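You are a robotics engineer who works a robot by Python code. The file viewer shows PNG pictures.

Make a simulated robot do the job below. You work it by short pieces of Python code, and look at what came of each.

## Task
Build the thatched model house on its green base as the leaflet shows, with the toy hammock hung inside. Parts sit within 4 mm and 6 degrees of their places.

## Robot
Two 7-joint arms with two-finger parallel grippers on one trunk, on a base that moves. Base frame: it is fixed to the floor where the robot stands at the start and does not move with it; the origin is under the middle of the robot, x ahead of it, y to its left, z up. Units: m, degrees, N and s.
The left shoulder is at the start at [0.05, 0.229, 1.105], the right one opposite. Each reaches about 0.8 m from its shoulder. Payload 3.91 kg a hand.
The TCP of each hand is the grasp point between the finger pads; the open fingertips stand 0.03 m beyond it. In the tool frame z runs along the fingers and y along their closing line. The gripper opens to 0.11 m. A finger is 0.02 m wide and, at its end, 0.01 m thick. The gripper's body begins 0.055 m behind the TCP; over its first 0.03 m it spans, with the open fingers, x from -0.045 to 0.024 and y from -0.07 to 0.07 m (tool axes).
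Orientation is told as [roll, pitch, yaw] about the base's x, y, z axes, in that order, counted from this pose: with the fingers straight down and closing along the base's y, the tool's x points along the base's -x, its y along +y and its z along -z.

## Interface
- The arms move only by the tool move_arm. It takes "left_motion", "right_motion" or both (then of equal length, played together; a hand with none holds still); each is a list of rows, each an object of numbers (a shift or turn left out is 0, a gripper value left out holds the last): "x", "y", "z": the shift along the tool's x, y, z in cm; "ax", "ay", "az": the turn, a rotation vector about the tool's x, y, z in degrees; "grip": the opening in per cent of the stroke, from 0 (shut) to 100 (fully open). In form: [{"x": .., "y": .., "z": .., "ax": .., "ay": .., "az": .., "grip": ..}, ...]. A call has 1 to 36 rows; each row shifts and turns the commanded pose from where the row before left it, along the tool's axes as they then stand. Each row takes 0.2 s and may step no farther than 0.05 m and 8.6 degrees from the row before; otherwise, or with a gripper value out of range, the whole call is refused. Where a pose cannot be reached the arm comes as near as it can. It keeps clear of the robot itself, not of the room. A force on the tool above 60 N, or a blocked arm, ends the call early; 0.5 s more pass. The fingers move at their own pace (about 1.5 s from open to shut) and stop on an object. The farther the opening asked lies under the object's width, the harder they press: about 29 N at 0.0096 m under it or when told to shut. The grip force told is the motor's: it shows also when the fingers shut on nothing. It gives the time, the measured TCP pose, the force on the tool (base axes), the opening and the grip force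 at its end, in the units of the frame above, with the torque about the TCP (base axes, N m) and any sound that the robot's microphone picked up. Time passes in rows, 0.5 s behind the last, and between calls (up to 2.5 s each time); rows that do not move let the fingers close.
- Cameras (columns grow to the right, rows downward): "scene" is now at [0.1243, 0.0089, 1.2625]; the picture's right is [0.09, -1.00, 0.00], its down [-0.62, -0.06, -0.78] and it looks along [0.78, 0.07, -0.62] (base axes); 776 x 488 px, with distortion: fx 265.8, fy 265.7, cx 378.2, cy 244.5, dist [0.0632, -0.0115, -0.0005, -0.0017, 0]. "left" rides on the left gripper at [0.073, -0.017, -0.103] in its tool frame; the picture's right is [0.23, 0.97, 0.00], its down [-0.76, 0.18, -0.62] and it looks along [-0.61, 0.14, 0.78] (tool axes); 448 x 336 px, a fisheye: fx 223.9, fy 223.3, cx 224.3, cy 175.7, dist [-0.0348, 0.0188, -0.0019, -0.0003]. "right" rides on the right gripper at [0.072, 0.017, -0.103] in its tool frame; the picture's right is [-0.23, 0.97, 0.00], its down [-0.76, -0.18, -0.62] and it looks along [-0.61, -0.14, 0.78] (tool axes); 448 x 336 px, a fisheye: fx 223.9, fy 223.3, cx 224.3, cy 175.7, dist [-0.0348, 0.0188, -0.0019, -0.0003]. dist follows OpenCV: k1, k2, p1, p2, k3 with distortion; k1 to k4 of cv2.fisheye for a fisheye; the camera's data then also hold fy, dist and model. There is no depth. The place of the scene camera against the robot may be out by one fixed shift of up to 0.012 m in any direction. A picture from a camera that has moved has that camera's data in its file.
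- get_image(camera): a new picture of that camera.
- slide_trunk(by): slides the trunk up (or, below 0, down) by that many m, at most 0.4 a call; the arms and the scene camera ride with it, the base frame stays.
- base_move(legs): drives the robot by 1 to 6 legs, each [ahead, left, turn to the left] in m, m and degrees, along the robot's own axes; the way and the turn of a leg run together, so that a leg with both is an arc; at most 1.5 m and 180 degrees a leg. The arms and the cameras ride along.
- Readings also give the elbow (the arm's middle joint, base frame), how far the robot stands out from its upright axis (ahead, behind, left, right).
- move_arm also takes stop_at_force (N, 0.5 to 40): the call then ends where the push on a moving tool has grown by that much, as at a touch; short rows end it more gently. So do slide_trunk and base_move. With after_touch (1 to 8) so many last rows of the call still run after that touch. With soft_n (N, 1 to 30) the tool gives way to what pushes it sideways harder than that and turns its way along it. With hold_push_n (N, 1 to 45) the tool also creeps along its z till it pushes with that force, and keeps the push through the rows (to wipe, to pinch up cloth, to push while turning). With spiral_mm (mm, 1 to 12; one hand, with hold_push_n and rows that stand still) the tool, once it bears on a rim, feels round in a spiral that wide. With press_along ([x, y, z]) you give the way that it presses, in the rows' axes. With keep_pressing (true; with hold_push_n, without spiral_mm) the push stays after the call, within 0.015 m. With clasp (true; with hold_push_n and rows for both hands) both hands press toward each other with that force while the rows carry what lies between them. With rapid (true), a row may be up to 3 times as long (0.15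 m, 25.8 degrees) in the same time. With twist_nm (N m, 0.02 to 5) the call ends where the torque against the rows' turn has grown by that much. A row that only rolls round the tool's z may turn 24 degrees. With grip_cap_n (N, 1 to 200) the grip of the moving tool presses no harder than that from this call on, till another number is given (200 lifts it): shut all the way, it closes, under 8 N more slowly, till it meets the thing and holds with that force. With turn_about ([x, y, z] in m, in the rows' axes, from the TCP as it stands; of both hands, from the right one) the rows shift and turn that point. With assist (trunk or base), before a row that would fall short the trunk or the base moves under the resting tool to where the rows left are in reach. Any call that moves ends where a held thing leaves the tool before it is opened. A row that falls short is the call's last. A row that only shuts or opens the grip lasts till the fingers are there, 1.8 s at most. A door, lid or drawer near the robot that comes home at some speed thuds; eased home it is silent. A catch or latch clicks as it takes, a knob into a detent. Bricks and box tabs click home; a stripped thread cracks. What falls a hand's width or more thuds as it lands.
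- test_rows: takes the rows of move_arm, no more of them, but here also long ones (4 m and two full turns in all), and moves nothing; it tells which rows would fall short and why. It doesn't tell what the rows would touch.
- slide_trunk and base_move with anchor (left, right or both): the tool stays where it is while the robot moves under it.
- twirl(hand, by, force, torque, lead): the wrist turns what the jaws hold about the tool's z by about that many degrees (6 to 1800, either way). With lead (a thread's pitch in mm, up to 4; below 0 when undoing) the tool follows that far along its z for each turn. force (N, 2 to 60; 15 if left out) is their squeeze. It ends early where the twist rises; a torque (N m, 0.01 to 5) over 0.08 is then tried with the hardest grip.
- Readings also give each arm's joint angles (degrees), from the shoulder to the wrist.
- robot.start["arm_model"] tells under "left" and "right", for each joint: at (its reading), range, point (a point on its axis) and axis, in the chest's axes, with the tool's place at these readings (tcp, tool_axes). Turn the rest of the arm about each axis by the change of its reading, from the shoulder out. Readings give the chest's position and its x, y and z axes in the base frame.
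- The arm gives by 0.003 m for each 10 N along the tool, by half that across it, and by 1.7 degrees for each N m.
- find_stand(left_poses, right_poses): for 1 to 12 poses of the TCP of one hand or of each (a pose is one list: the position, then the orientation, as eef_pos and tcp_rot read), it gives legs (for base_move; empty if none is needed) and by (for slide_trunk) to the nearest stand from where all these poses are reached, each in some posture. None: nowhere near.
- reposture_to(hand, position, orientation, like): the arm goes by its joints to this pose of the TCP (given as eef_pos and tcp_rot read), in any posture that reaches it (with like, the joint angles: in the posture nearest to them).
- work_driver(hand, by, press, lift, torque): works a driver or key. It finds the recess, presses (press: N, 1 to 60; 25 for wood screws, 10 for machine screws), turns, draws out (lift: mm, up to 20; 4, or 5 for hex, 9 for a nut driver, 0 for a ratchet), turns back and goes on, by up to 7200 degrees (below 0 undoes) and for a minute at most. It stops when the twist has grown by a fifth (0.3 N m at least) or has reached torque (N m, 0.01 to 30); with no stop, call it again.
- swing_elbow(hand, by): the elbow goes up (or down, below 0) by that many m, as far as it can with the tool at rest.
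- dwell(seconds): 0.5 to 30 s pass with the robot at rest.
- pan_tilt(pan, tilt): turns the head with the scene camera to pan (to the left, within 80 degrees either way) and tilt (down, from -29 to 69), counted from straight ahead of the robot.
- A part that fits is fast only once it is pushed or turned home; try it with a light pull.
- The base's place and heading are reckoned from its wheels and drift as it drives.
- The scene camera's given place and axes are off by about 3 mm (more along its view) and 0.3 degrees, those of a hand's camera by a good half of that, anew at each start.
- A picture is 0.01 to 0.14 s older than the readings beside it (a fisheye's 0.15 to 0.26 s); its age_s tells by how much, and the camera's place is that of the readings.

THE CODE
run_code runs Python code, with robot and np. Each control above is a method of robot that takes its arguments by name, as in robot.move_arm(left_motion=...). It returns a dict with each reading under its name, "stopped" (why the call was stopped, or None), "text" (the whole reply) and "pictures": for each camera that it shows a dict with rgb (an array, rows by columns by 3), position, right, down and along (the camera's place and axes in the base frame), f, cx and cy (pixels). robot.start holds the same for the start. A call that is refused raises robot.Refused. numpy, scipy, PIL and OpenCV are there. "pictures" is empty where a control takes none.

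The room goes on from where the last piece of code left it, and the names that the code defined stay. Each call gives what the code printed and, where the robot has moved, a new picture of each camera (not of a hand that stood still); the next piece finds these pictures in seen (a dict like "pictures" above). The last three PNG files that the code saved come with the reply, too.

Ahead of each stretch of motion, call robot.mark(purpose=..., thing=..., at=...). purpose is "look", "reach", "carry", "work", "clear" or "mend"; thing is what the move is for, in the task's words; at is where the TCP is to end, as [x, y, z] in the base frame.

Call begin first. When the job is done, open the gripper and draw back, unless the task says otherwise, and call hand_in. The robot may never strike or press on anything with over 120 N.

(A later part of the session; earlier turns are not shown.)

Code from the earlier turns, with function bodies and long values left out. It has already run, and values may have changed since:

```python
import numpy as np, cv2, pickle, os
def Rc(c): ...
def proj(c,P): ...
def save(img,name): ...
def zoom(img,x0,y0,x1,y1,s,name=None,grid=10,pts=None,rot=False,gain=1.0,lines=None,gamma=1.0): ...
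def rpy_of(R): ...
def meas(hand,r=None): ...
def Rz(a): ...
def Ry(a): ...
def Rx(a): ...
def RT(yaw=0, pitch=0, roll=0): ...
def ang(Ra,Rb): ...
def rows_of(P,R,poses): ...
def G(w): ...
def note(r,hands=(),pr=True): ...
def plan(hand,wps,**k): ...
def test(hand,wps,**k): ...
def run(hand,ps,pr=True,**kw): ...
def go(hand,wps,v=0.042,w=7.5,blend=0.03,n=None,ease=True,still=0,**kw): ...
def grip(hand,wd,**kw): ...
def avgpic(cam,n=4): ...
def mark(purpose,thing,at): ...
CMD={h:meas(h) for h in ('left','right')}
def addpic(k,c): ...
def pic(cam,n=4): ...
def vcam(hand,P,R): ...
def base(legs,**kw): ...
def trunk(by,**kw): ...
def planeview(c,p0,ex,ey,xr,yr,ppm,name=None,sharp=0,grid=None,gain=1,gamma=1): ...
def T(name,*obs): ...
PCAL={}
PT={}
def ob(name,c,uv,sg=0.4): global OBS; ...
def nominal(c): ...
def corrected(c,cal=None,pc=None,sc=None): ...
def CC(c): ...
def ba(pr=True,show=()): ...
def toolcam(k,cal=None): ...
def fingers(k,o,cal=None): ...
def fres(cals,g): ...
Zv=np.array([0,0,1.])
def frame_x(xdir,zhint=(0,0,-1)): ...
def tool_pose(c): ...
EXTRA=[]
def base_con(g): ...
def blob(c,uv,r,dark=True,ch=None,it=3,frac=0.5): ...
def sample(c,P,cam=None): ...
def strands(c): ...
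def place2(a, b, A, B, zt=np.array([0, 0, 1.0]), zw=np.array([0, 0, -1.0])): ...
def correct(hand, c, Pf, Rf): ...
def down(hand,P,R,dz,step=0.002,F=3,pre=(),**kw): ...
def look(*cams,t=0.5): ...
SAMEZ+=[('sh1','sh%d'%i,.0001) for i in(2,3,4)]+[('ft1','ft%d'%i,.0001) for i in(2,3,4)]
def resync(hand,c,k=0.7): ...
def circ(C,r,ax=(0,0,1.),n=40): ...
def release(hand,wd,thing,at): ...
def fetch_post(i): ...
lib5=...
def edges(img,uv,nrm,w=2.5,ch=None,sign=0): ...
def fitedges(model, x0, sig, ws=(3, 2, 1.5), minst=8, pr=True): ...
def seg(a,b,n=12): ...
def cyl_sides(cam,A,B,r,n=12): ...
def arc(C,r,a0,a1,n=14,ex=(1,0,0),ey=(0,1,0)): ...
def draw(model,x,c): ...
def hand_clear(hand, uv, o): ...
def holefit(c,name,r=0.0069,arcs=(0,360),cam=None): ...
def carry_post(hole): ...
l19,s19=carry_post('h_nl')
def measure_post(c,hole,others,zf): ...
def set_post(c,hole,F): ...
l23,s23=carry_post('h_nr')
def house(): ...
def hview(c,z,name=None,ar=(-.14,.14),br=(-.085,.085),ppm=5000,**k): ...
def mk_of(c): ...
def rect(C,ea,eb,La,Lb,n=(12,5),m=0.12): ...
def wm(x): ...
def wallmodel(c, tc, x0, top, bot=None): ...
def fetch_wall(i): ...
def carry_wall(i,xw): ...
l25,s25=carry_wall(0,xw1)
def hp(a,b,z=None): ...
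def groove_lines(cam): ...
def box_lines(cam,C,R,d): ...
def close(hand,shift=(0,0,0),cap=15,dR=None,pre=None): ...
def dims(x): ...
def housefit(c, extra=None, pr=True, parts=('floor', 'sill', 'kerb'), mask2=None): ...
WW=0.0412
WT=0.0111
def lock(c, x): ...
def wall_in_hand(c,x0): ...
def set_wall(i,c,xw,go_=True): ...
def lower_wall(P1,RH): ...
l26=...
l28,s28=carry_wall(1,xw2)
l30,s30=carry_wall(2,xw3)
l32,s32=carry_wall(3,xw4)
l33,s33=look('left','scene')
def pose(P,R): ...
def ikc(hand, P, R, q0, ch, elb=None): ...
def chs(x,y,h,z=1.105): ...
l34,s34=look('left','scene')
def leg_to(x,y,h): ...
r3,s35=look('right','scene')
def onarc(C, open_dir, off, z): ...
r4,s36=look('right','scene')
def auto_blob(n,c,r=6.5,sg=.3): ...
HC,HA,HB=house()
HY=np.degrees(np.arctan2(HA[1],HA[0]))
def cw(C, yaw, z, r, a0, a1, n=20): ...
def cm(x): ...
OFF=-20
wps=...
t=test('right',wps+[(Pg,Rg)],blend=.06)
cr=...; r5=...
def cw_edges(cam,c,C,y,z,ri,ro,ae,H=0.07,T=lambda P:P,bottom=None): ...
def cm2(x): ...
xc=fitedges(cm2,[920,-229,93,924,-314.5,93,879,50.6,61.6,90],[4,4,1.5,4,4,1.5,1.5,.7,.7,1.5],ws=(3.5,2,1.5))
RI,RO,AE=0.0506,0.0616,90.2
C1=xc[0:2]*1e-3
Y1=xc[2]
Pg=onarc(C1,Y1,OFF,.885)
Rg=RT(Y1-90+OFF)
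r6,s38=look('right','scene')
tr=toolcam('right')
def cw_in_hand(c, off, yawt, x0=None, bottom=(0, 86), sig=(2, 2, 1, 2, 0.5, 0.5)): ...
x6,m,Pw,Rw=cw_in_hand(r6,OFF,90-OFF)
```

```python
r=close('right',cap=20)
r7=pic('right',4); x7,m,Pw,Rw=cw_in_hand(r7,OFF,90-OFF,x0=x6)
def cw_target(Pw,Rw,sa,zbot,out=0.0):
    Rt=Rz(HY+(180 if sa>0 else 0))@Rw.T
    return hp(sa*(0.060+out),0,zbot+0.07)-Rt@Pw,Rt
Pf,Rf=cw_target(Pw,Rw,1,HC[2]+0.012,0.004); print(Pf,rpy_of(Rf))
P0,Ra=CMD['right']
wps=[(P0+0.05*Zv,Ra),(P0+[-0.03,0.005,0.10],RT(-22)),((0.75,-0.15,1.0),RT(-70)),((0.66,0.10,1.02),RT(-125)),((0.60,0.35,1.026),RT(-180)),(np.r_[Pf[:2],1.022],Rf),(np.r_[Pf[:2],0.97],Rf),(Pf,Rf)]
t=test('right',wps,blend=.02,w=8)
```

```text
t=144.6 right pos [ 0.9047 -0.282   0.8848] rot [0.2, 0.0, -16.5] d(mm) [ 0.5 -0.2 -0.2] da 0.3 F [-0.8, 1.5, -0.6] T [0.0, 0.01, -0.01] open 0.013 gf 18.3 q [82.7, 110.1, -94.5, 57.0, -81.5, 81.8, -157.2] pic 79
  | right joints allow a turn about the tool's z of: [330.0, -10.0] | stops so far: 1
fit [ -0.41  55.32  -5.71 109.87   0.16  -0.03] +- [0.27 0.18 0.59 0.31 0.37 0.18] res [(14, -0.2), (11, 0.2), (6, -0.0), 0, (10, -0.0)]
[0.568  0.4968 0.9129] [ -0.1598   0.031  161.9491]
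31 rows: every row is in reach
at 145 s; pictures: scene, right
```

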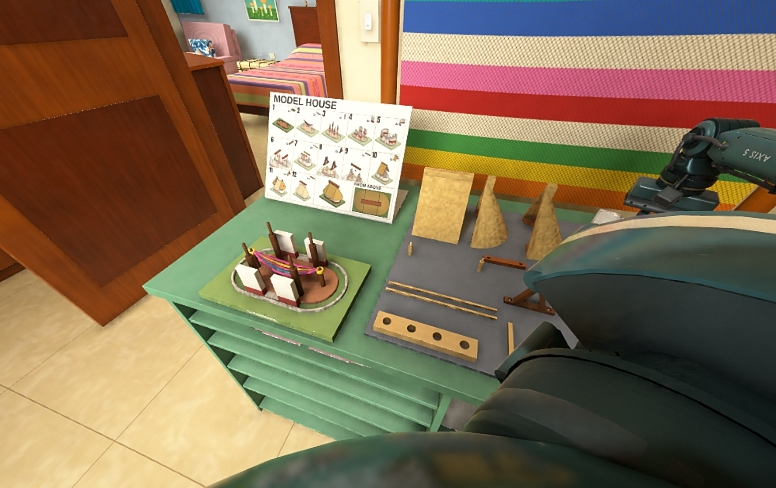

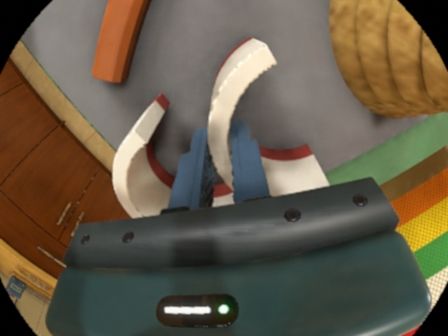

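```python
wps=wps[:-2]+[(np.r_[Pf[:2],0.976],Rf)]
mark('carry','round wall',Pf-0.017*Zv)
go('right',wps,blend=.02,w=8)
r8,s39=look('right','scene')
x8,m8,Pw,Rw=cw_in_hand(r8,OFF,90-OFF,x0=x7)
x,m=housefit(r8)
zoom(r8,130,0,420,220,5,'a.png',lines=draw(m8,x8,r8)+draw(m,x,r8),gamma=1.0,grid=20)
zoom(s39,205,170,385,335,6,'b.png');
```

```text
t=150.8 right pos [0.5654 0.4953 0.9755] rot [-0.1, 0.2, 162.3] d(mm) [-2.6 -1.5 -0.5] da 0.4 F [-0.3, 0.7, -0.2] T [0.03, -0.02, 0.02] open 0.0129 gf 17.9 q [95.2, 3.3, -87.5, 32.9, -89.7, 95.8, 107.6] pic 81
  | right joints allow a turn about the tool's z of: [60.0, -280.0] | stops so far: 1
t=151.3 right pos [0.5651 0.4953 0.9758] rot [-0.1, 0.2, 162.3] d(mm) [-2.9 -1.5 -0.2] da 0.4 F [-0.3, 0.1, -1.8] T [0.04, -0.01, 0.01] open 0.0129 gf 18.4 q [95.2, 3.3, -87.5, 33.0, -89.7, 95.9, 107.6] pic 81
  | stops so far: 1
fit [  2.02  55.36 -10.63 108.16  -0.13  -0.9 ] +- [0.26 0.2  0.77 0.32 0.4  0.19] res [(13, 0.0), (11, -0.2), (6, -0.0), 0, (10, -0.1)]
house in picture [-3.52  1.47  0.22 -2.1 ]
at 151 s; pictures: scene, right, a.png, b.png
```

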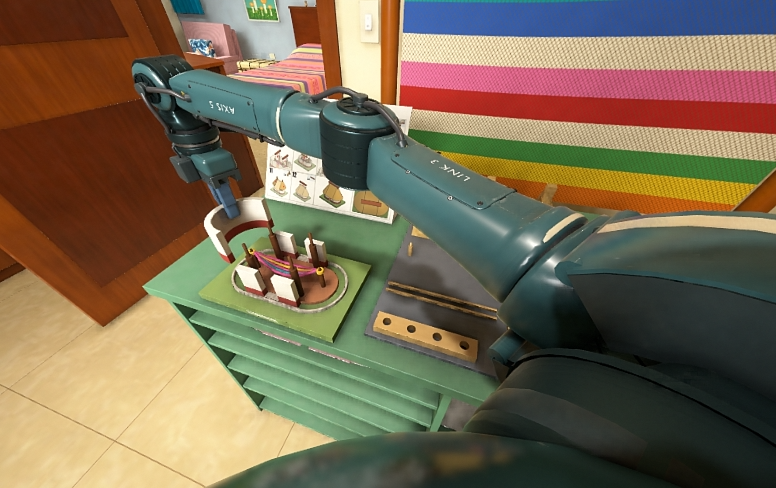

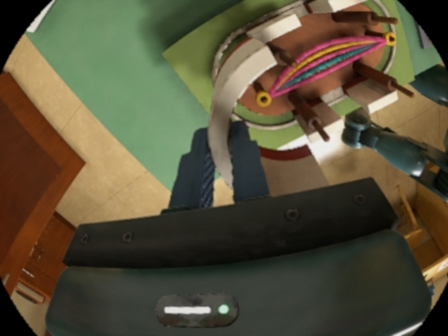

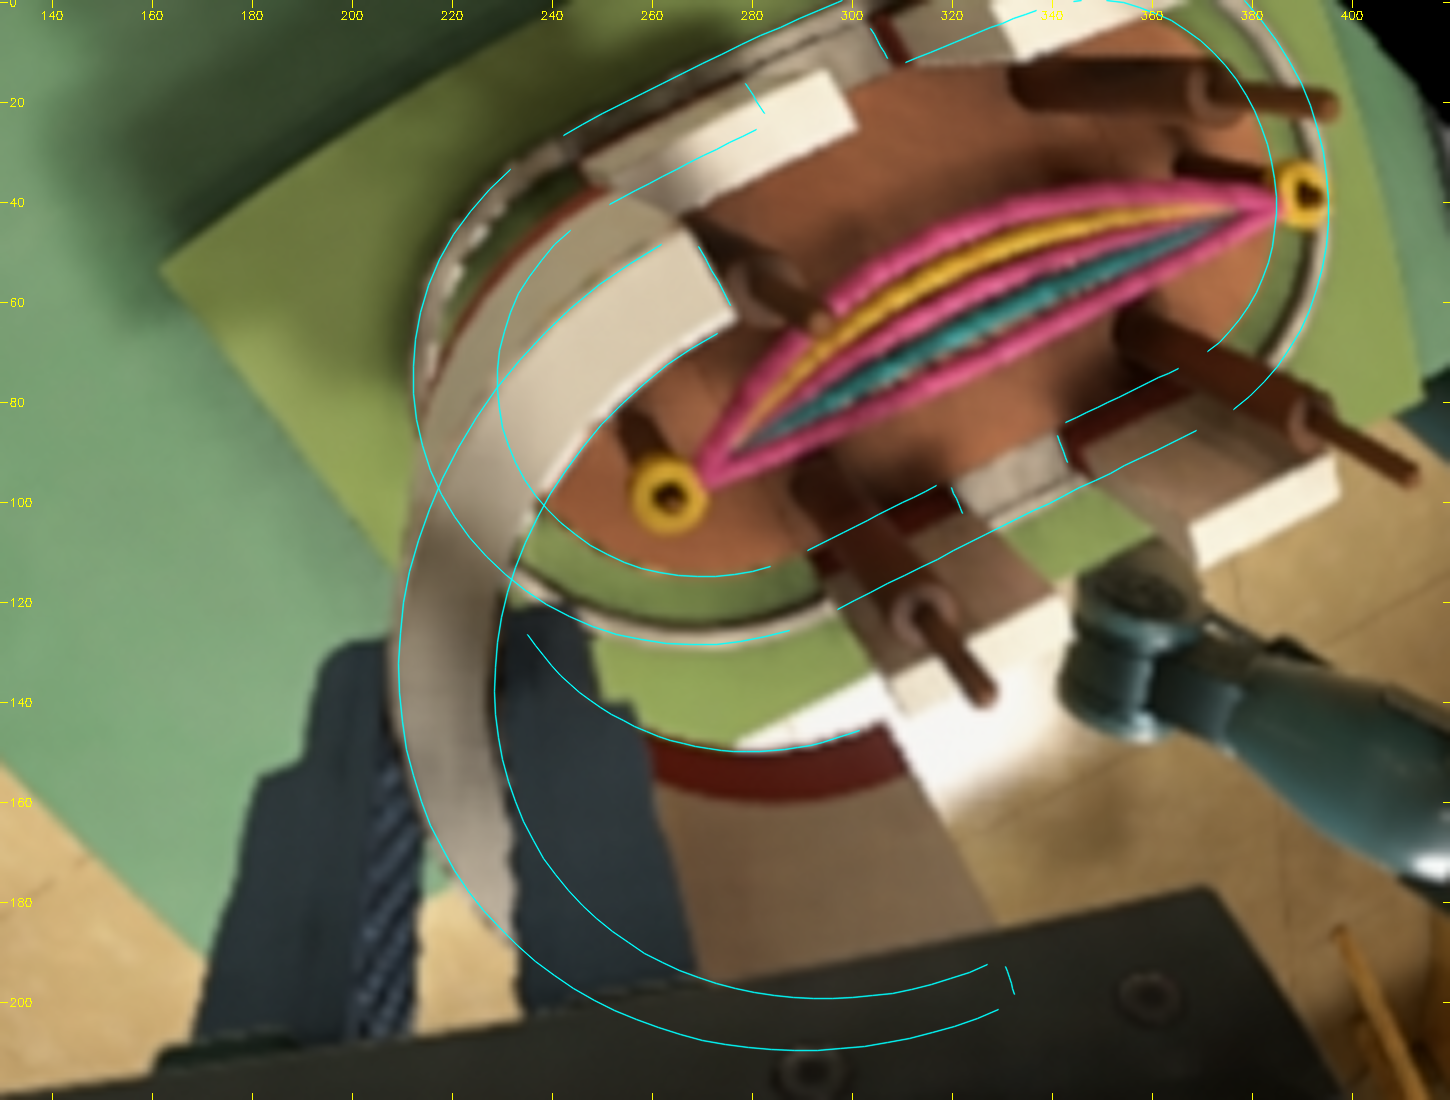

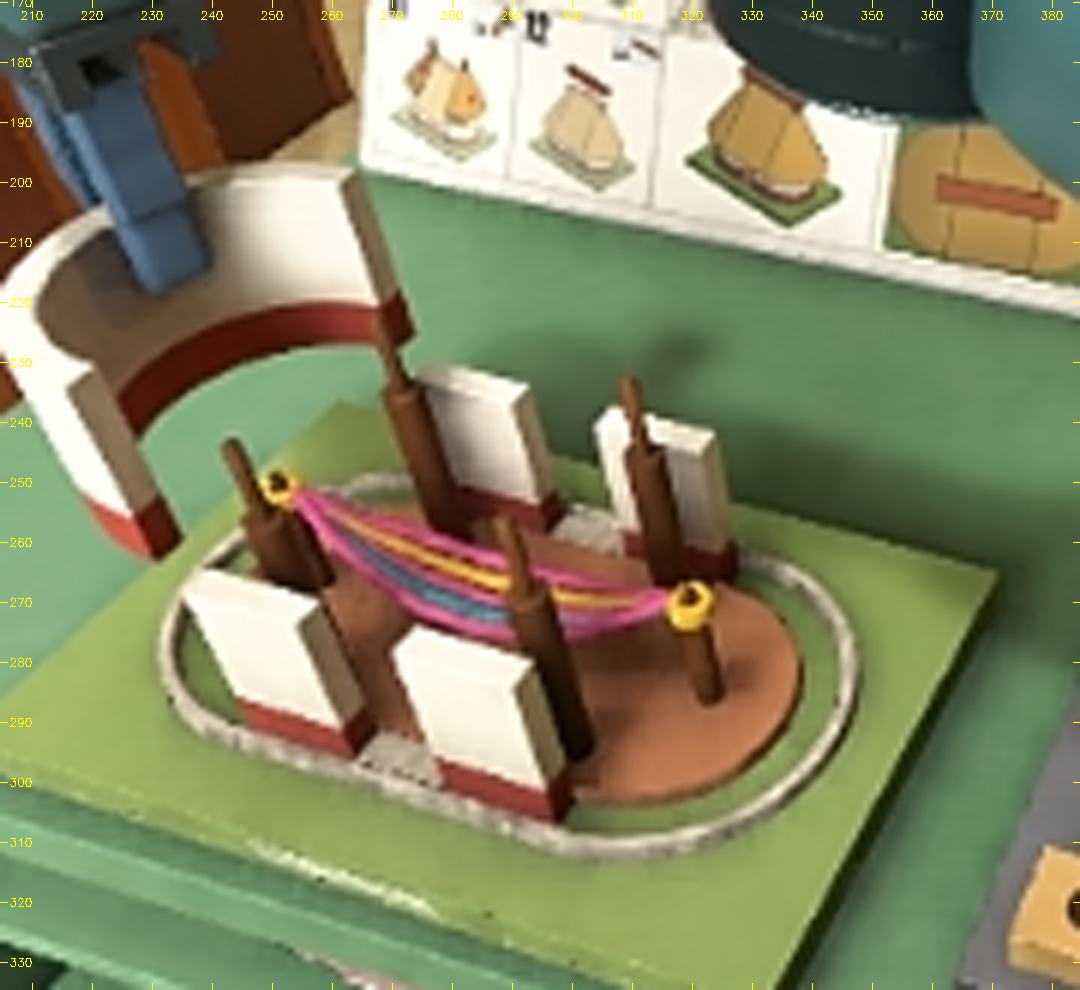

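```python
def silh_cap(cam,C,r,axis,half=70):
    # far rim of a cylinder's end, as seen from the camera
    v=np.array(C)-cam['position']; v=v-axis*(v@axis); v/=np.linalg.norm(v)
    return arc(C,r,-half,half,12,v,np.cross(axis,v))
def pinfit(c,tip,r=0.0029,L=0.028,pr=False,w=(4,2.5,1.5),sig=4):
    cam=CC(c); mk=mk_of(c); v=tip-cam['position']; v/=np.linalg.norm(v); e1=np.cross(v,[0,1,0.]); e1/=np.linalg.norm(e1); e2=np.cross(v,e1)
    def m(x):
        Tp=tip+(e1*x[0]+e2*x[1])*1e-3
        return [(cam,c['rgb'],q,dict(mask=mk)) for q in cyl_sides(cam,Tp-0.002*Zv,Tp-L*Zv,x[2]*1e-3)]+[(cam,c['rgb'],silh_cap(cam,Tp,x[2]*1e-3,Zv),dict(mask=mk,wt=1.5))]
    x=fitedges(m,[0,0,r*1000],[sig,sig,.3],ws=w,pr=pr)
    return proj(cam,tip+(e1*x[0]+e2*x[1])*1e-3)[0],draw(m,x,c),x
def sheet(items,name,half=14,s=8,cols=7,gamma=.8):
    tiles=[]
    for c,uv,L,lab in items:
        im=np.pad(c['rgb'],((60,60),(60,60),(0,0))); u,v=int(round(uv[0]))+60,int(round(uv[1]))+60
        t=zoom(im,u-half,v-half,u+half,v+half,s,grid=0,lines=[l+60 for l in L],pts=[np.array(uv)+60],gamma=gamma)
        cv2.putText(t,lab,(2,12),0,.42,(255,255,0),1); tiles.append(t)
    while len(tiles)%cols: tiles.append(np.zeros_like(tiles[0]))
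    save(np.vstack([np.hstack(tiles[i:i+cols]) for i in range(0,len(tiles),cols)]),name)
ob('pegL',r8,(263.6,99.2),.6); ob('pegR',r8,(391.3,38.7),.6); ob('pegLf',r8,(257,85.7),.7)
ob('pegR',r4,(211.4,138.9),.6); ob('pegL',r4,(264.4,183.8),.6); ob('pegRf',r4,(212,127.3),.7)
ba(pr=False)
items=[]; cand=[]
for c in (l19,l23,l25,l26,l28,l30,l32,l33,l34,r8,s34,s36,s35):
    for n in('nr','nl','fl','fr'):
        if c['id']<=l19['id'] and n!='fl': continue
        if c['id']<=l23['id'] and n in('nr',): continue
        tip=np.r_[PT['h_'+n][:2],0.9325]; u=proj(CC(c),tip)
        if c['cam']!='scene' and not(hand_clear(c['cam'],u+[[0,3]],c['opening'])[0] and 8<u[0,0]<440 and u[0,1]>6): continue
        uv,L,x=pinfit(c,tip,w=(4,2.5,1.5) if c['cam']!='scene' else (1.5,1.2)); items.append((c,uv,L,'%d %s %d'%(len(cand),n,c['id']))); cand.append(('P_'+n,c,uv))
sheet(items,'a.png')
```

```text
at 151 s; pictures: a.png
```

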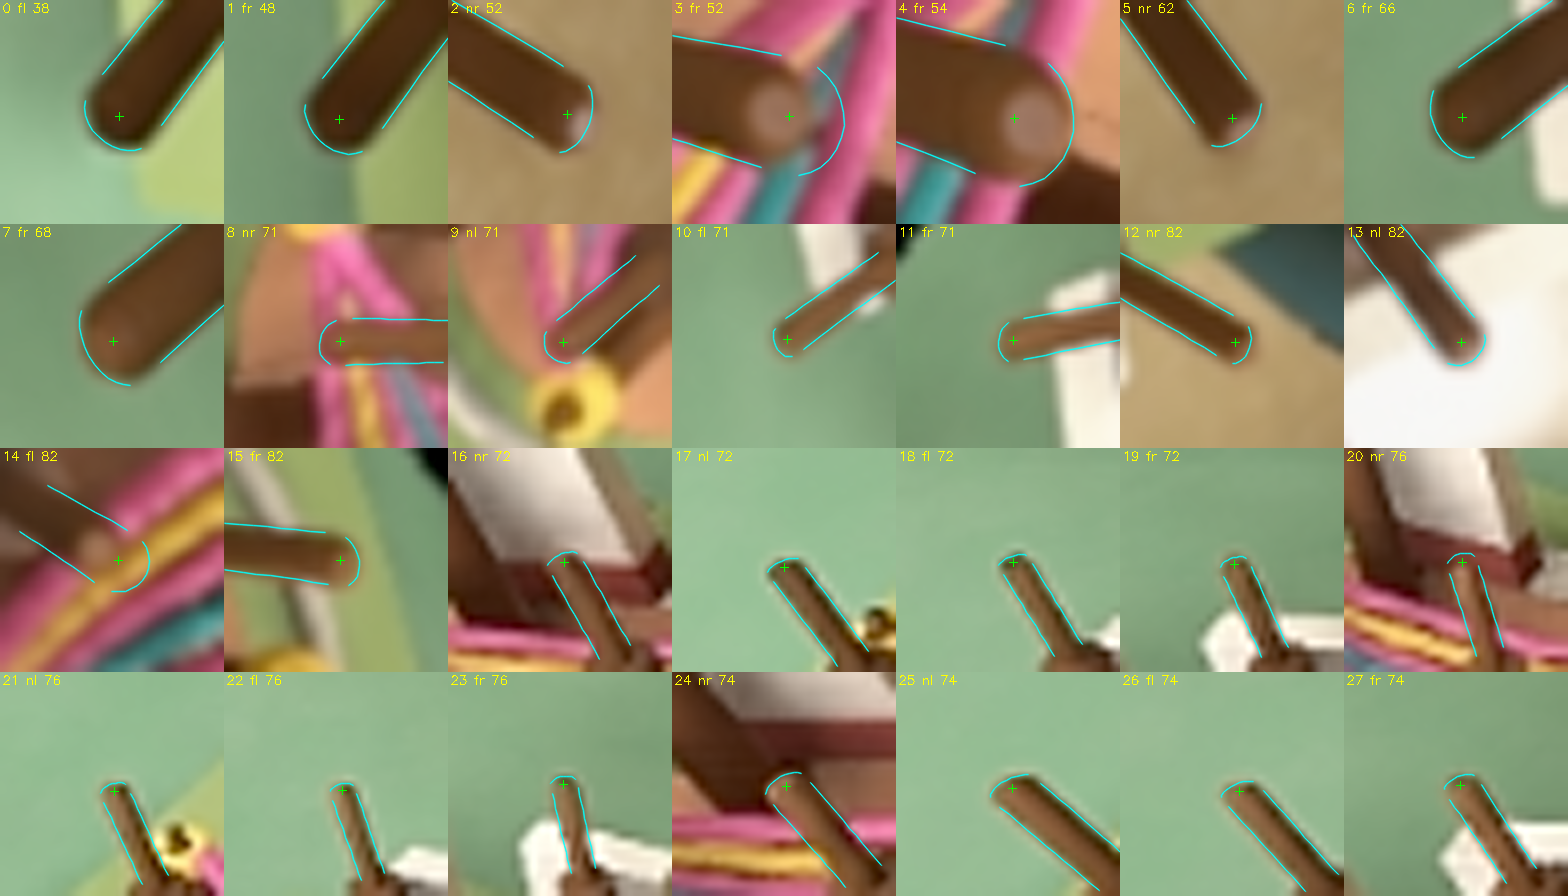

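```python
for i,(n,c,uv) in enumerate(cand):
    if i not in(3,4,14): ob(n,c,uv,.35)
SAMEZ+=[('P_nr','P_'+n,.0002) for n in('nl','fl','fr')]
EXTRA.append(lambda g:np.concatenate([(g('P_'+n)-g('h_'+n))[:2]/0.6 for n in('nr','nl','fl','fr')]))
ba(show=('P_',))
HC,HA,HB=house(); HY=np.degrees(np.arctan2(HA[1],HA[0])); print(HC,HY)
for n in('nr','nl','fl','fr'): d=PT['P_'+n]-HC; print(n,round(d@HA*1000,2),round(d@HB*1000,2),PT['P_'+n][2])
print(PCAL[r8['id']],tool_pose(r8)[0],r8['meas'][0])
x,m=housefit(r8); xs,ms=housefit(s39)
```

```text
scene [-0.8   0.11 -0.78  0.27 -0.08 -0.06] +- [0.81 0.82 1.17 0.1  0.07 0.07]
left [-4.11  0.88  3.73 -0.14  0.06 -0.09] +- [0.43 0.24 0.88 0.08 0.08 0.06]
right [-2.26  0.05 -0.15 -0.27  0.2   0.08] +- [0.49 0.37 0.86 0.1  0.09 0.09]
stands {0: [1.97, -1.33, 0.37], 1: [0.71, -0.17, 0.38], 2: [-1.13, -0.3, 0.23], 3: [0.0, 0.0, 0.0]}
e2_far [ 0.7671 -0.015   0.855 ] +- [1.  1.  1.6] [(11, [0.2, -0.1]), (10, [-1.6, -1.3]), (12, [-0.0, 0.0])]
P_fl [0.5832 0.43   0.9303] +- [0.7 0.6 0.9] [(38, [0.0, -0.1]), (71, [-0.1, 0.0]), (72, [0.0, 0.1]), (76, [-0.2, -0.3]), (74, [-0.1, -0.1])]
P_fr [0.5863 0.3346 0.9305] +- [0.6 0.6 0.9] [(48, [-0.1, 0.2]), (66, [0.1, -0.0]), (68, [0.1, -0.1]), (71, [-0.2, -0.2]), (82, [-0.2, -0.2]), (72, [0.0, -0.0]), (76, [-0.0, 0.1]), (74, [0.1, 0.2])]
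P_nr [0.5187 0.332  0.9304] +- [0.6 0.6 0.9] [(52, [-0.2, 0.0]), (62, [0.0, 0.0]), (71, [-0.1, 0.0]), (82, [0.3, 0.0]), (72, [-0.0, -0.0]), (76, [0.1, 0.8]), (74, [-0.1, -0.1])]
P_nl [0.515  0.4277 0.9304] +- [0.6 0.6 0.9] [(71, [-0.0, 0.1]), (82, [0.1, 0.0]), (72, [-0.0, 0.1]), (76, [-0.1, -0.2]), (74, [0.1, -0.1])]
[0.5509 0.3812 0.825 ] 92.0639982581645
nr -47.93 -33.94 0.9303940260281073
nl 47.83 -34.2 0.9303528039887011
fl 47.67 34.06 0.9303476737759304
fr -47.8 33.66 0.9304868591428243
[ 0.6309 -0.4555  0.3337 -0.0131 -0.0055  0.0112] [0.5648 0.4961 0.976 ] [0.5651 0.4953 0.9758]
house in picture [-0.28 -0.54  0.04 -0.94]
house in picture [-1.82 -1.53  0.17 -0.56]
at 151 s; pictures: none, as the robot has not moved
```

```python
tr=toolcam('right')
def cw_in_hand2(c,x0,hand='right',sig=(2,2,1,2,1,1),bi=(0,86),bo=(-87,-45),near=-1):
    A=np.diag([-1.,1,-1]); tcam=toolcam(hand); mk=mk_of(c); im=c['rgb']
    def TT(x):
        R=Rx(x[4])@Ry(x[5]); return lambda P:(np.array(P)@R.T)@A.T
    def m(x):
        T=TT(x); C,y,z=x[:2]*1e-3,x[3],x[2]*1e-3
        out=cw_edges(tcam,c,C,y,z,RI,RO,AE,T=T,bottom=bi)
        end=lambda a,r,z0,z1: T(seg(cw(C,y,z0,r,a,a,1)[0],cw(C,y,z1,r,a,a,1)[0],14))
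        out.append((tcam,im,T(cw(C,y,z-.07,RO,bo[0],bo[1],24)),dict(mask=mk,ch=(1,-1,0),wt=.6)))
        out.append((tcam,im,end(-near*AE,RI,z-.068,z-.01),dict(mask=mk)))
        out.append((tcam,im,end(near*AE,RO,z-.06,z-.004),dict(mask=mk)))
        return out
    x=fitedges(m,x0,sig,ws=(3,2,1.5))
    Rw=A@Rx(x[4])@Ry(x[5])@Rz(x[3]); Pw=TT(x)(np.array(x[:3])*1e-3)
    return x,m,Pw,Rw
xa,ma,_,_=cw_in_hand2(r6,x6); xb,mb,_,_=cw_in_hand2(r7,xa); x8,m8,Pw,Rw=cw_in_hand2(r8,xb)
save(np.hstack([zoom(r7,195,25,340,200,5,lines=draw(mb,xb,r7)),zoom(r8,195,25,340,200,5,lines=draw(m8,x8,r8))]),'a.png')
Pt,Rt=tool_pose(r8); Cw=Pt+Rt@Pw; Rww=Rt@Rw
cs=CC(s39); f=lambda P:(np.array(P))@Rww.T+Cw
L=[proj(cs,f(cw((0,0),0,z,r,-90,90,30))) for z in(0,-.07) for r in(RI,RO)]+[proj(cs,f(seg((0,s*r,0),(0,s*r,-.07)))) for s in(-1,1) for r in(RI,RO)]
L+=[proj(cs,seg(PT['P_'+n],PT['P_'+n]-0.03*Zv)) for n in('nl','fl')]
zoom(s39,195,185,295,275,11,'b.png',lines=L);
```

```text
fit [ -0.95  56.11  -6.16 110.    -0.47   0.16] +- [0.1  0.07 0.22 0.08 0.14 0.13] res [(29, -0.1), (27, 0.4), (6, 0.1), 0, (7, -0.8), (21, -0.1), (14, -0.0), (13, 0.1)]
fit [ -0.56  54.88  -4.65 109.54  -0.14   0.12] +- [0.09 0.1  0.35 0.08 0.16 0.12] res [(14, -0.0), (12, 0.2), (6, 0.0), 0, (10, -0.1), (21, -0.0), (14, 0.0), (12, 0.1)]
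fit [ -0.07  55.11  -3.96 109.49  -0.55   0.23] +- [0.11 0.12 0.38 0.08 0.19 0.13] res [(9, 1.0), (9, -0.2), (6, 0.1), 0, (10, -0.2), (18, -0.2), (14, 0.0), (12, 0.4)]
at 151 s; pictures: a.png, b.png
```

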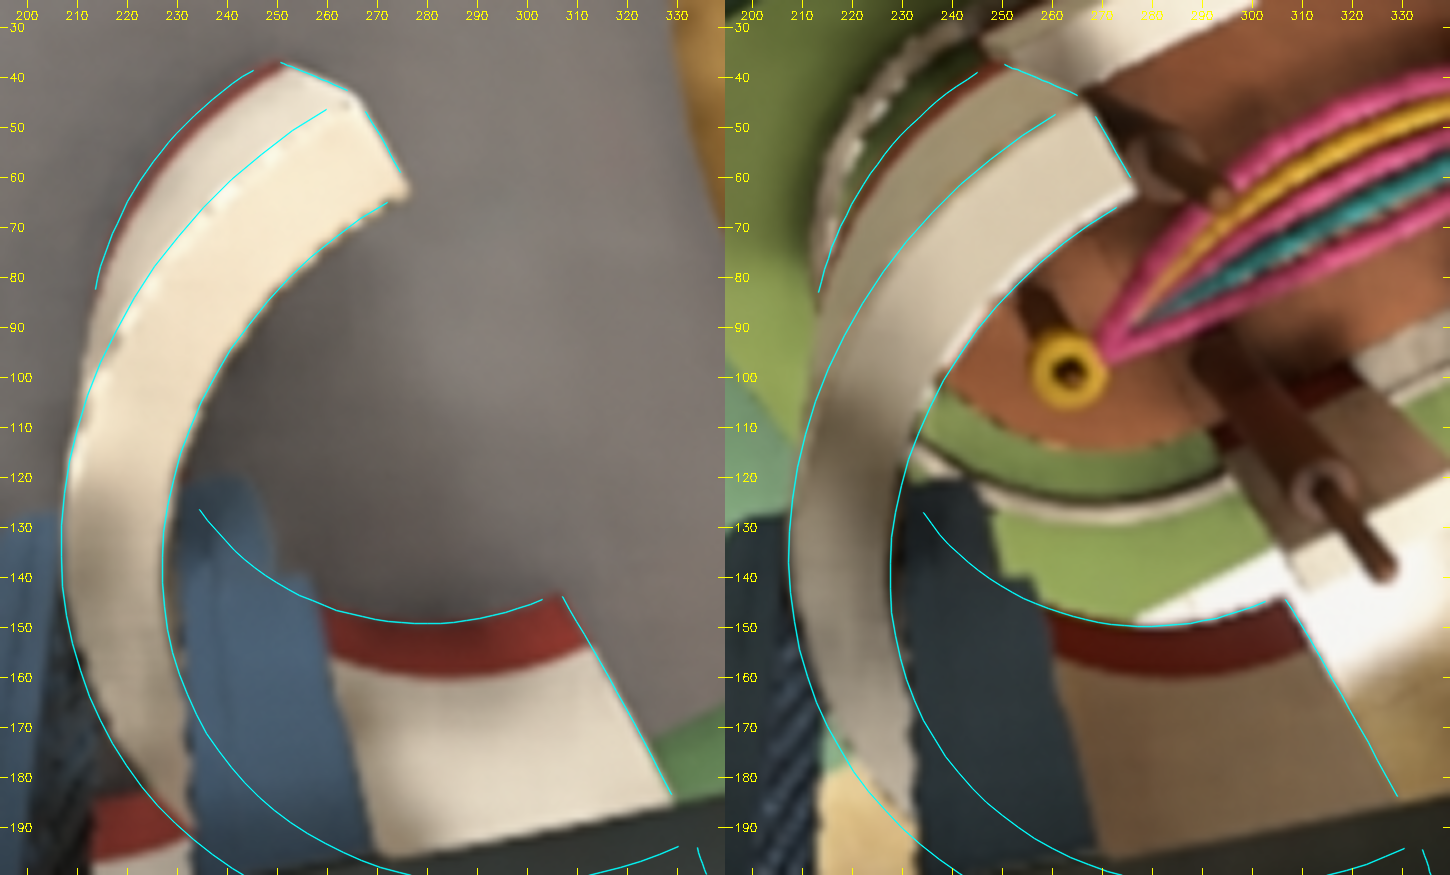

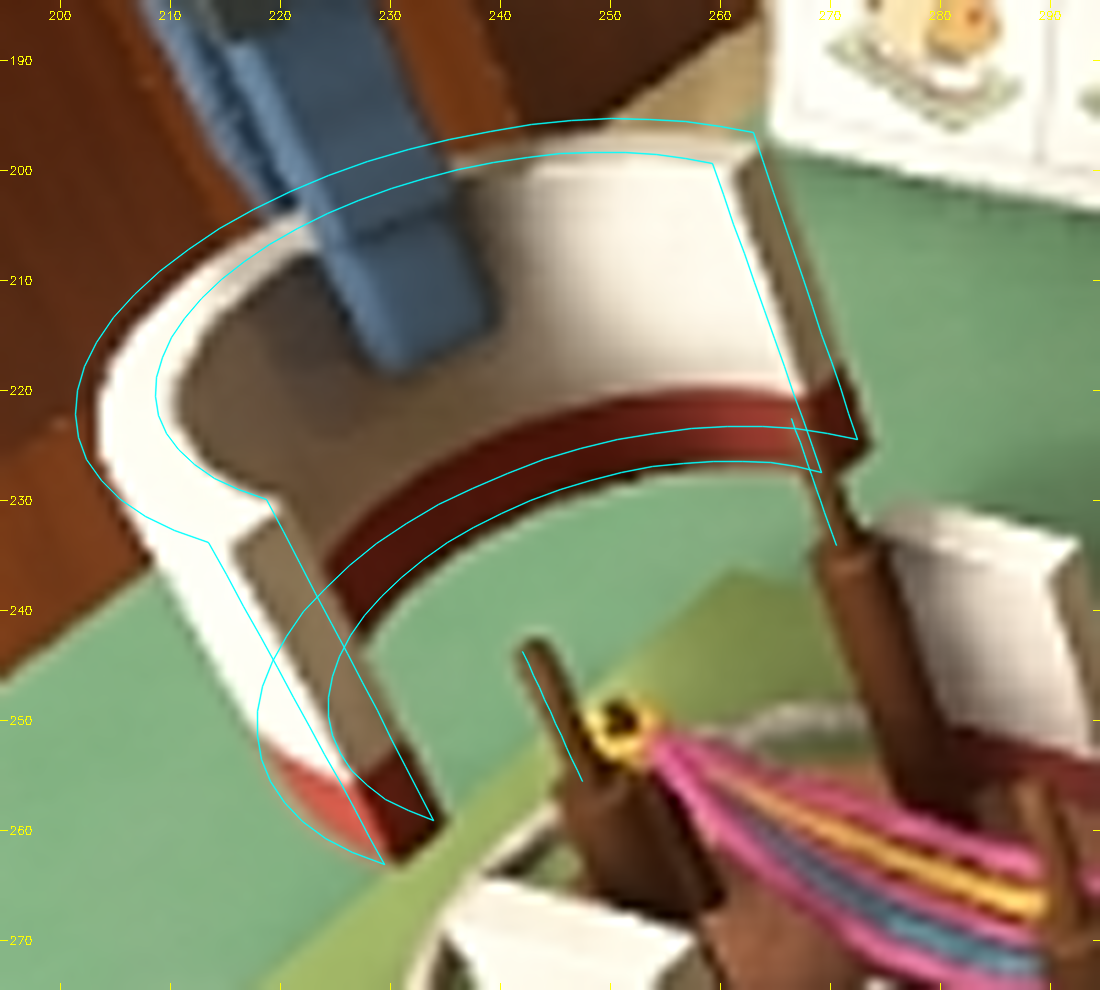

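```python
x0=np.array([-0.7,55.6,-6.2,109.7,-0.3,0.1])
x8,m8,Pw,Rw=cw_in_hand2(r8,x0,sig=(1,1,.15,1,.3,.3))
resync('right',r8,1.0)
Pf,Rf=cw_target(Pw,Rw,1,HC[2]+0.010,0.003); print(Pf-CMD['right'][0],rpy_of(Rf))
r=go('right',[(Pf+0.05*Zv,Rf),(Pf,Rf)],v=0.02,blend=.005)
r9,s40=look('right','scene')
x9,m9,Pw,Rw=cw_in_hand2(r9,x8,sig=(1,1,.15,1,.3,.3))
x,m=housefit(r9)
zoom(r9,170,0,440,220,5.5,'a.png',lines=draw(m9,x9,r9)+draw(m,x,r9),gamma=1.0,grid=20)
zoom(s40,205,190,325,315,9,'b.png');
```

```text
fit [ -0.09  55.11  -4.02 109.48  -0.53   0.21] +- [0.11 0.12 0.39 0.08 0.17 0.12] res [(8, 1.0), (9, -0.1), (6, 0.1), 0, (10, -0.1), (18, -0.2), (14, -0.0), (12, 0.4)]
resync [-3.2 -0.6  0. ] [0.03 0.02 0.19]
[ 0.0003  0.0006 -0.067 ] [  0.5267  -0.2073 162.5835]
t=152.7 right pos [0.5655 0.4969 0.9083] rot [0.5, 0.1, 162.7] d(mm) [ 0.4  0.2 -0.7] da 0.3 F [-0.3, 0.2, 0.1] T [0.01, -0.02, -0.01] open 0.0129 gf 18.9 q [88.9, 3.5, -89.0, 33.3, -91.2, 90.0, 107.2] pic 82
  | right joints allow a turn about the tool's z of: [60.0, -280.0] | stops so far: 1
t=153.2 right pos [0.5656 0.4968 0.9086] rot [0.5, 0.0, 162.6] d(mm) [ 0.5  0.1 -0.4] da 0.2 F [0.5, 0.1, -0.5] T [0.02, 0.02, 0.02] open 0.0129 gf 18.6 q [89.0, 3.6, -89.0, 33.3, -91.1, 90.1, 107.2] pic 82
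  | stops so far: 1
fit [ -0.15  54.85  -3.99 109.35  -0.23   0.52] +- [0.08 0.1  0.14 0.07 0.15 0.1 ] res [(7, 1.1), (11, 0.0), (6, 0.1), 0, (10, -0.1), (18, -0.1), (13, -0.0), (14, 0.2)]
house in picture [ 0.58 -0.04  0.09  0.02]
at 153 s; pictures: scene, right, a.png, b.png
```

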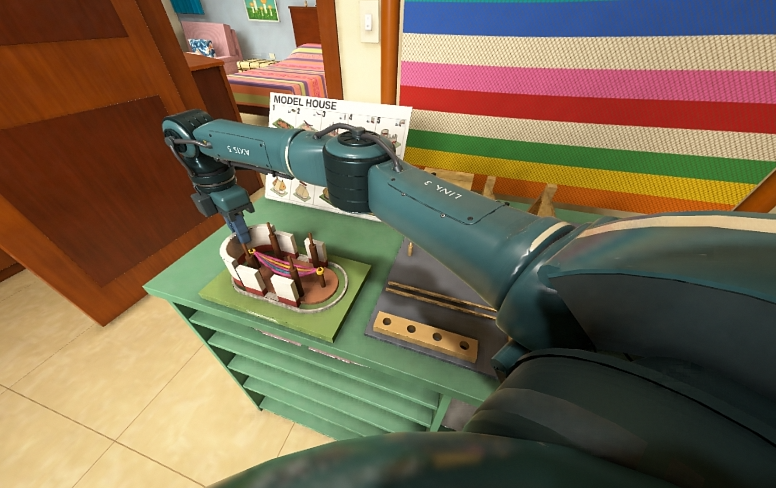

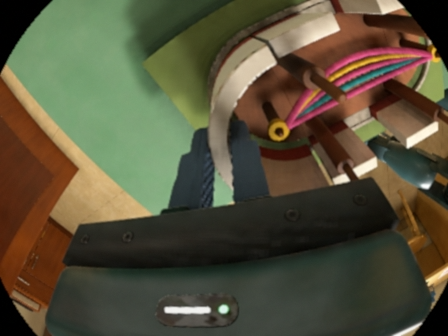

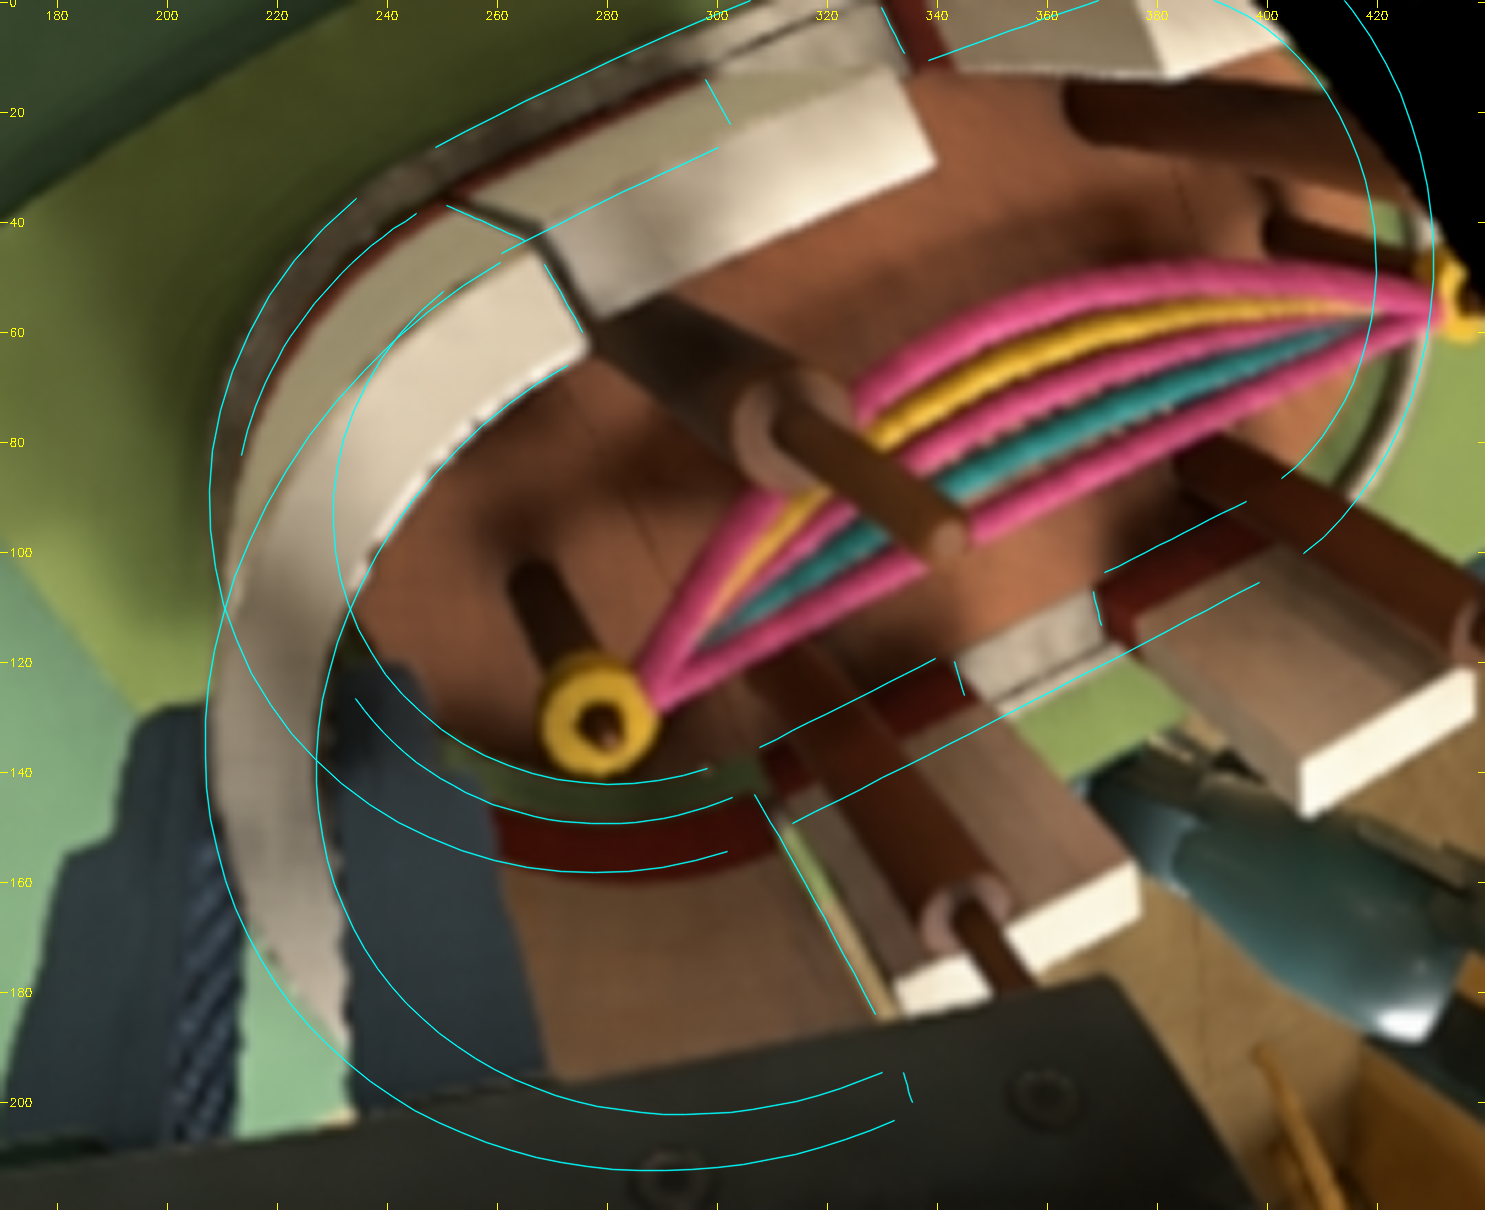

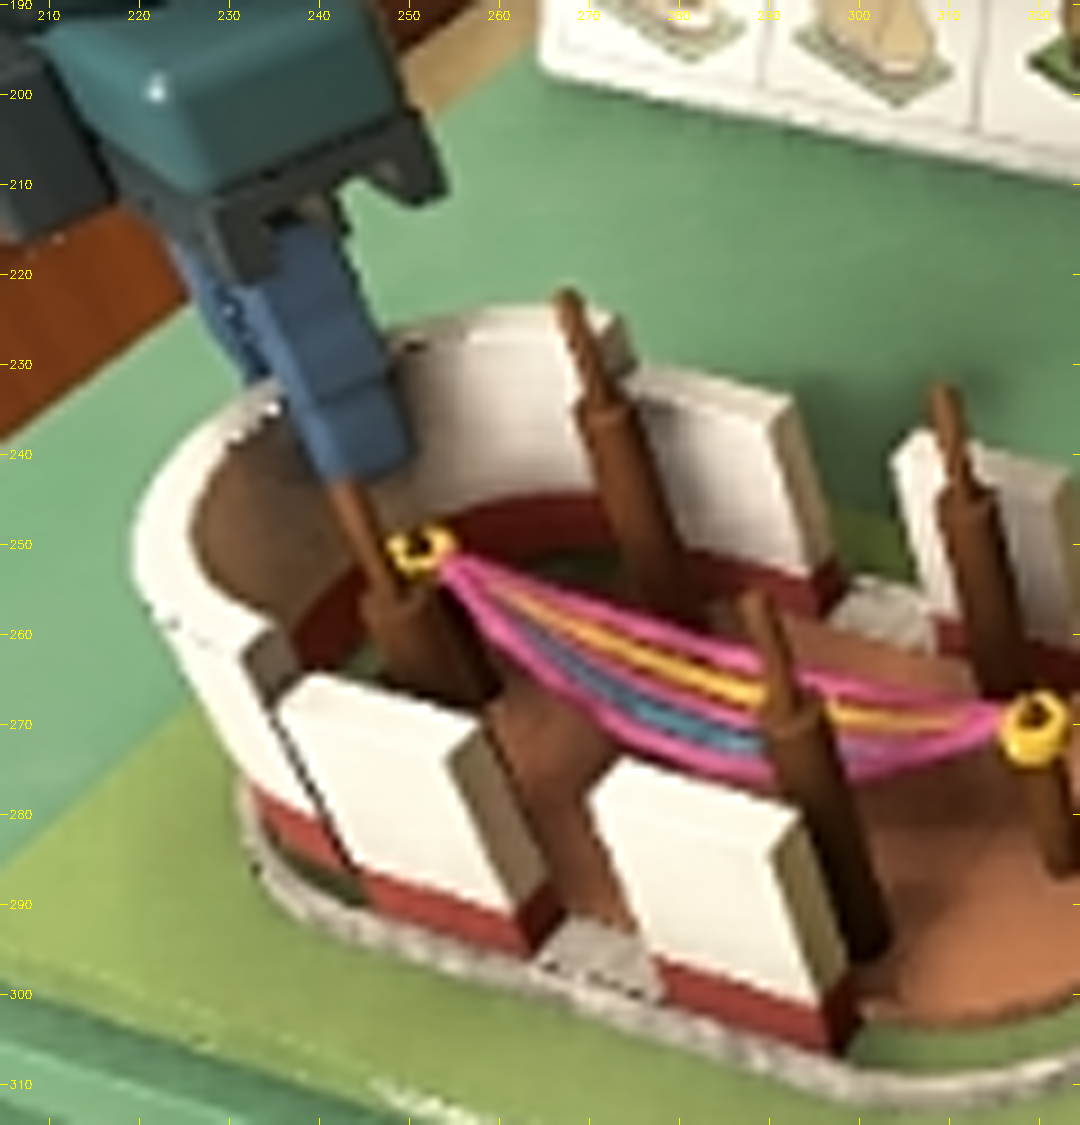

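```python
lib5=lib5.replace("e.append(((proj(m[0],m[2])-q)*n).sum(1)*ok/0.4)","r_=((proj(m[0],m[2])-q)*n).sum(1)/0.4; e.append(ok*np.sign(r_)*1.5*np.sqrt(np.log1p((r_/1.5)**2)))").replace("s=least_squares(f,x,loss='cauchy',f_scale=1.5,x_scale=sig)","s=least_squares(f,x,x_scale=sig)")
open('lib5.py','w').write(lib5); exec(lib5)
x,m=housefit(r9); lock(r9,x); resync('right',r9,1.0)
for zz,sg in((-6.2,.1),(-5.2,.1),(-4,.1)):
    x0=np.array([-0.7,55.6,zz,109.7,-0.3,0.1])
    x9,m9,Pw,Rw=cw_in_hand2(r9,x0,sig=(1,1,sg,1,.3,.3))
    Pt,Rt=tool_pose(r9); Cw=Pt+Rt@Pw; Rww=Rt@Rw
    for a in(-90,0,90):
        p=Cw+Rww@cw((0,0),0,-.07,.0561,a,a,1)[0]-HC; print('   foot',a,round(p@HA*1000,1),round(p@HB*1000,1),round(p[2]*1000,1))
Cw0=None
def wallfoot_model(x):
    cam=CC(r9); out=[]
    for k,(sa,sb) in enumerate([(1,1),(1,-1),(-1,-1)]):
        for L in rect(hp(sa*x[2*k]*1e-3,sb*x[2*k+1]*1e-3,x[6]*1e-3),HA,HB,WW,WT): out.append((cam,r9['rgb'],L,dict(mask=mk_of(r9))))
    return out
xx=fitedges(wallfoot_model,[38,56,38,56,38,56,890],[1]*6+[1])
```

```text
house in picture [ 0.6  -0.24  0.13 -0.41]
resync [ 0.1  0.6 -0.4] [ 0.1  -0.03 -0.19]
fit [  0.41  55.18  -6.15 109.18   0.01   0.23] +- [0.07 0.09 0.1  0.07 0.15 0.1 ] res [(14, 0.8), (10, -0.0), (6, 0.1), 0, (10, -0.3), (15, -1.0), (13, 0.0), (14, 0.5)]
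   foot -90 62.7 55.4 7.7
   foot 0 119.3 -0.2 7.5
   foot 90 63.7 -56.8 8.0
fit [  0.16  55.09  -5.15 109.29  -0.24   0.38] +- [0.07 0.09 0.1  0.07 0.15 0.1 ] res [(12, 0.9), (10, -0.0), (6, 0.1), 0, (10, -0.3), (19, -0.6), (13, 0.0), (14, 0.4)]
   foot -90 63.1 56.0 8.7
   foot 0 119.5 0.2 8.4
   foot 90 63.8 -56.2 8.5
fit [ -0.16  54.83  -3.98 109.35  -0.21   0.51] +- [0.07 0.08 0.1  0.07 0.13 0.09] res [(6, 1.1), (11, 0.0), (6, 0.1), 0, (10, -0.0), (18, -0.1), (13, 0.0), (14, 0.2)]
   foot -90 63.2 56.5 10.0
   foot 0 119.6 0.7 9.5
   foot 90 63.8 -55.7 9.6
fit [ 39.18  54.97  38.59  56.    35.75  55.32 891.35] +- [0.11 0.08 0.18 0.35 0.33 0.34 0.29] res [(12, -0.0), (12, 0.1), (5, -0.1), (5, 0.1), (8, 0.3), (10, -0.3), (5, 0.1), (3, -0.0), (12, 0.3), (12, -0.3), (5, -0.2), (5, 0.3)]
at 153 s; pictures: none, as the robot has not moved
```

```python
x9,m9,Pw,Rw=cw_in_hand2(r9,np.array([-0.7,55.6,-5.3,109.7,-0.3,0.1]),sig=(1,1,.1,1,.3,.3))
Pf,Rf=cw_target(Pw,Rw,1,HC[2],0.0002); print((Pf-CMD['right'][0])*1000,rpy_of(Rf),rpy_of(CMD['right'][1]))
r=down('right',Pf+0.003*Zv,Rf,0.014,step=0.003,F=4,pre=[(Pf+0.007*Zv,Rf,None),(Pf+0.003*Zv,Rf,None)])
print('depth',Pf[2]-meas('right')[0][2])
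r10,s41=look('right','scene')
zoom(r10,170,0,440,220,5,'a.png',grid=20)
zoom(s41,205,190,325,315,9,'b.png');
```

```text
fit [  0.17  55.06  -5.24 109.27  -0.19   0.38] +- [0.08 0.09 0.1  0.07 0.15 0.1 ] res [(10, 0.9), (10, 0.0), (6, 0.1), 0, (10, -0.3), (19, -0.6), (13, 0.1), (14, 0.4)]
[ 0.0393 -3.4501 -8.3587] [  0.1871  -0.3842 162.7978] [  0.4244  -0.205  162.3915]
t=155.1 right pos [0.5659 0.493  0.8959] rot [0.3, -0.3, 163.1] d(mm) [0. 0. 0.] da 0.0 F [-0.1, 0.5, 1.0] T [-0.01, -0.06, -0.05] open 0.0129 gf 17.6 q [87.8, 5.5, -89.2, 36.9, -91.5, 88.5, 108.3] pic 84
STOPPED stopped in row 7 (right hand): the force on the tool changed by as much as was asked; the commanded pose now lies on the row's line, as far along as the tool got
  | right joints allow a turn about the tool's z of: [60.0, -280.0] | stops so far: 1 | stopped in row 7 (right hand): the force on the tool changed by as much as was asked; the commanded pose now lies on the row's line, as far along as the tool got
depth 0.004350575449937111
t=155.6 right pos [0.5659 0.493  0.8959] rot [0.3, -0.3, 163.1] d(mm) [ 0.7 -0.9  0. ] da 0.3 F [-0.2, -0.4, -0.1] T [0.01, -0.02, -0.05] open 0.0129 gf 18.4 q [87.8, 5.5, -89.2, 36.9, -91.5, 88.5, 108.3] pic 84
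  | stops so far: 1
at 156 s; pictures: scene, right, a.png, b.png
```

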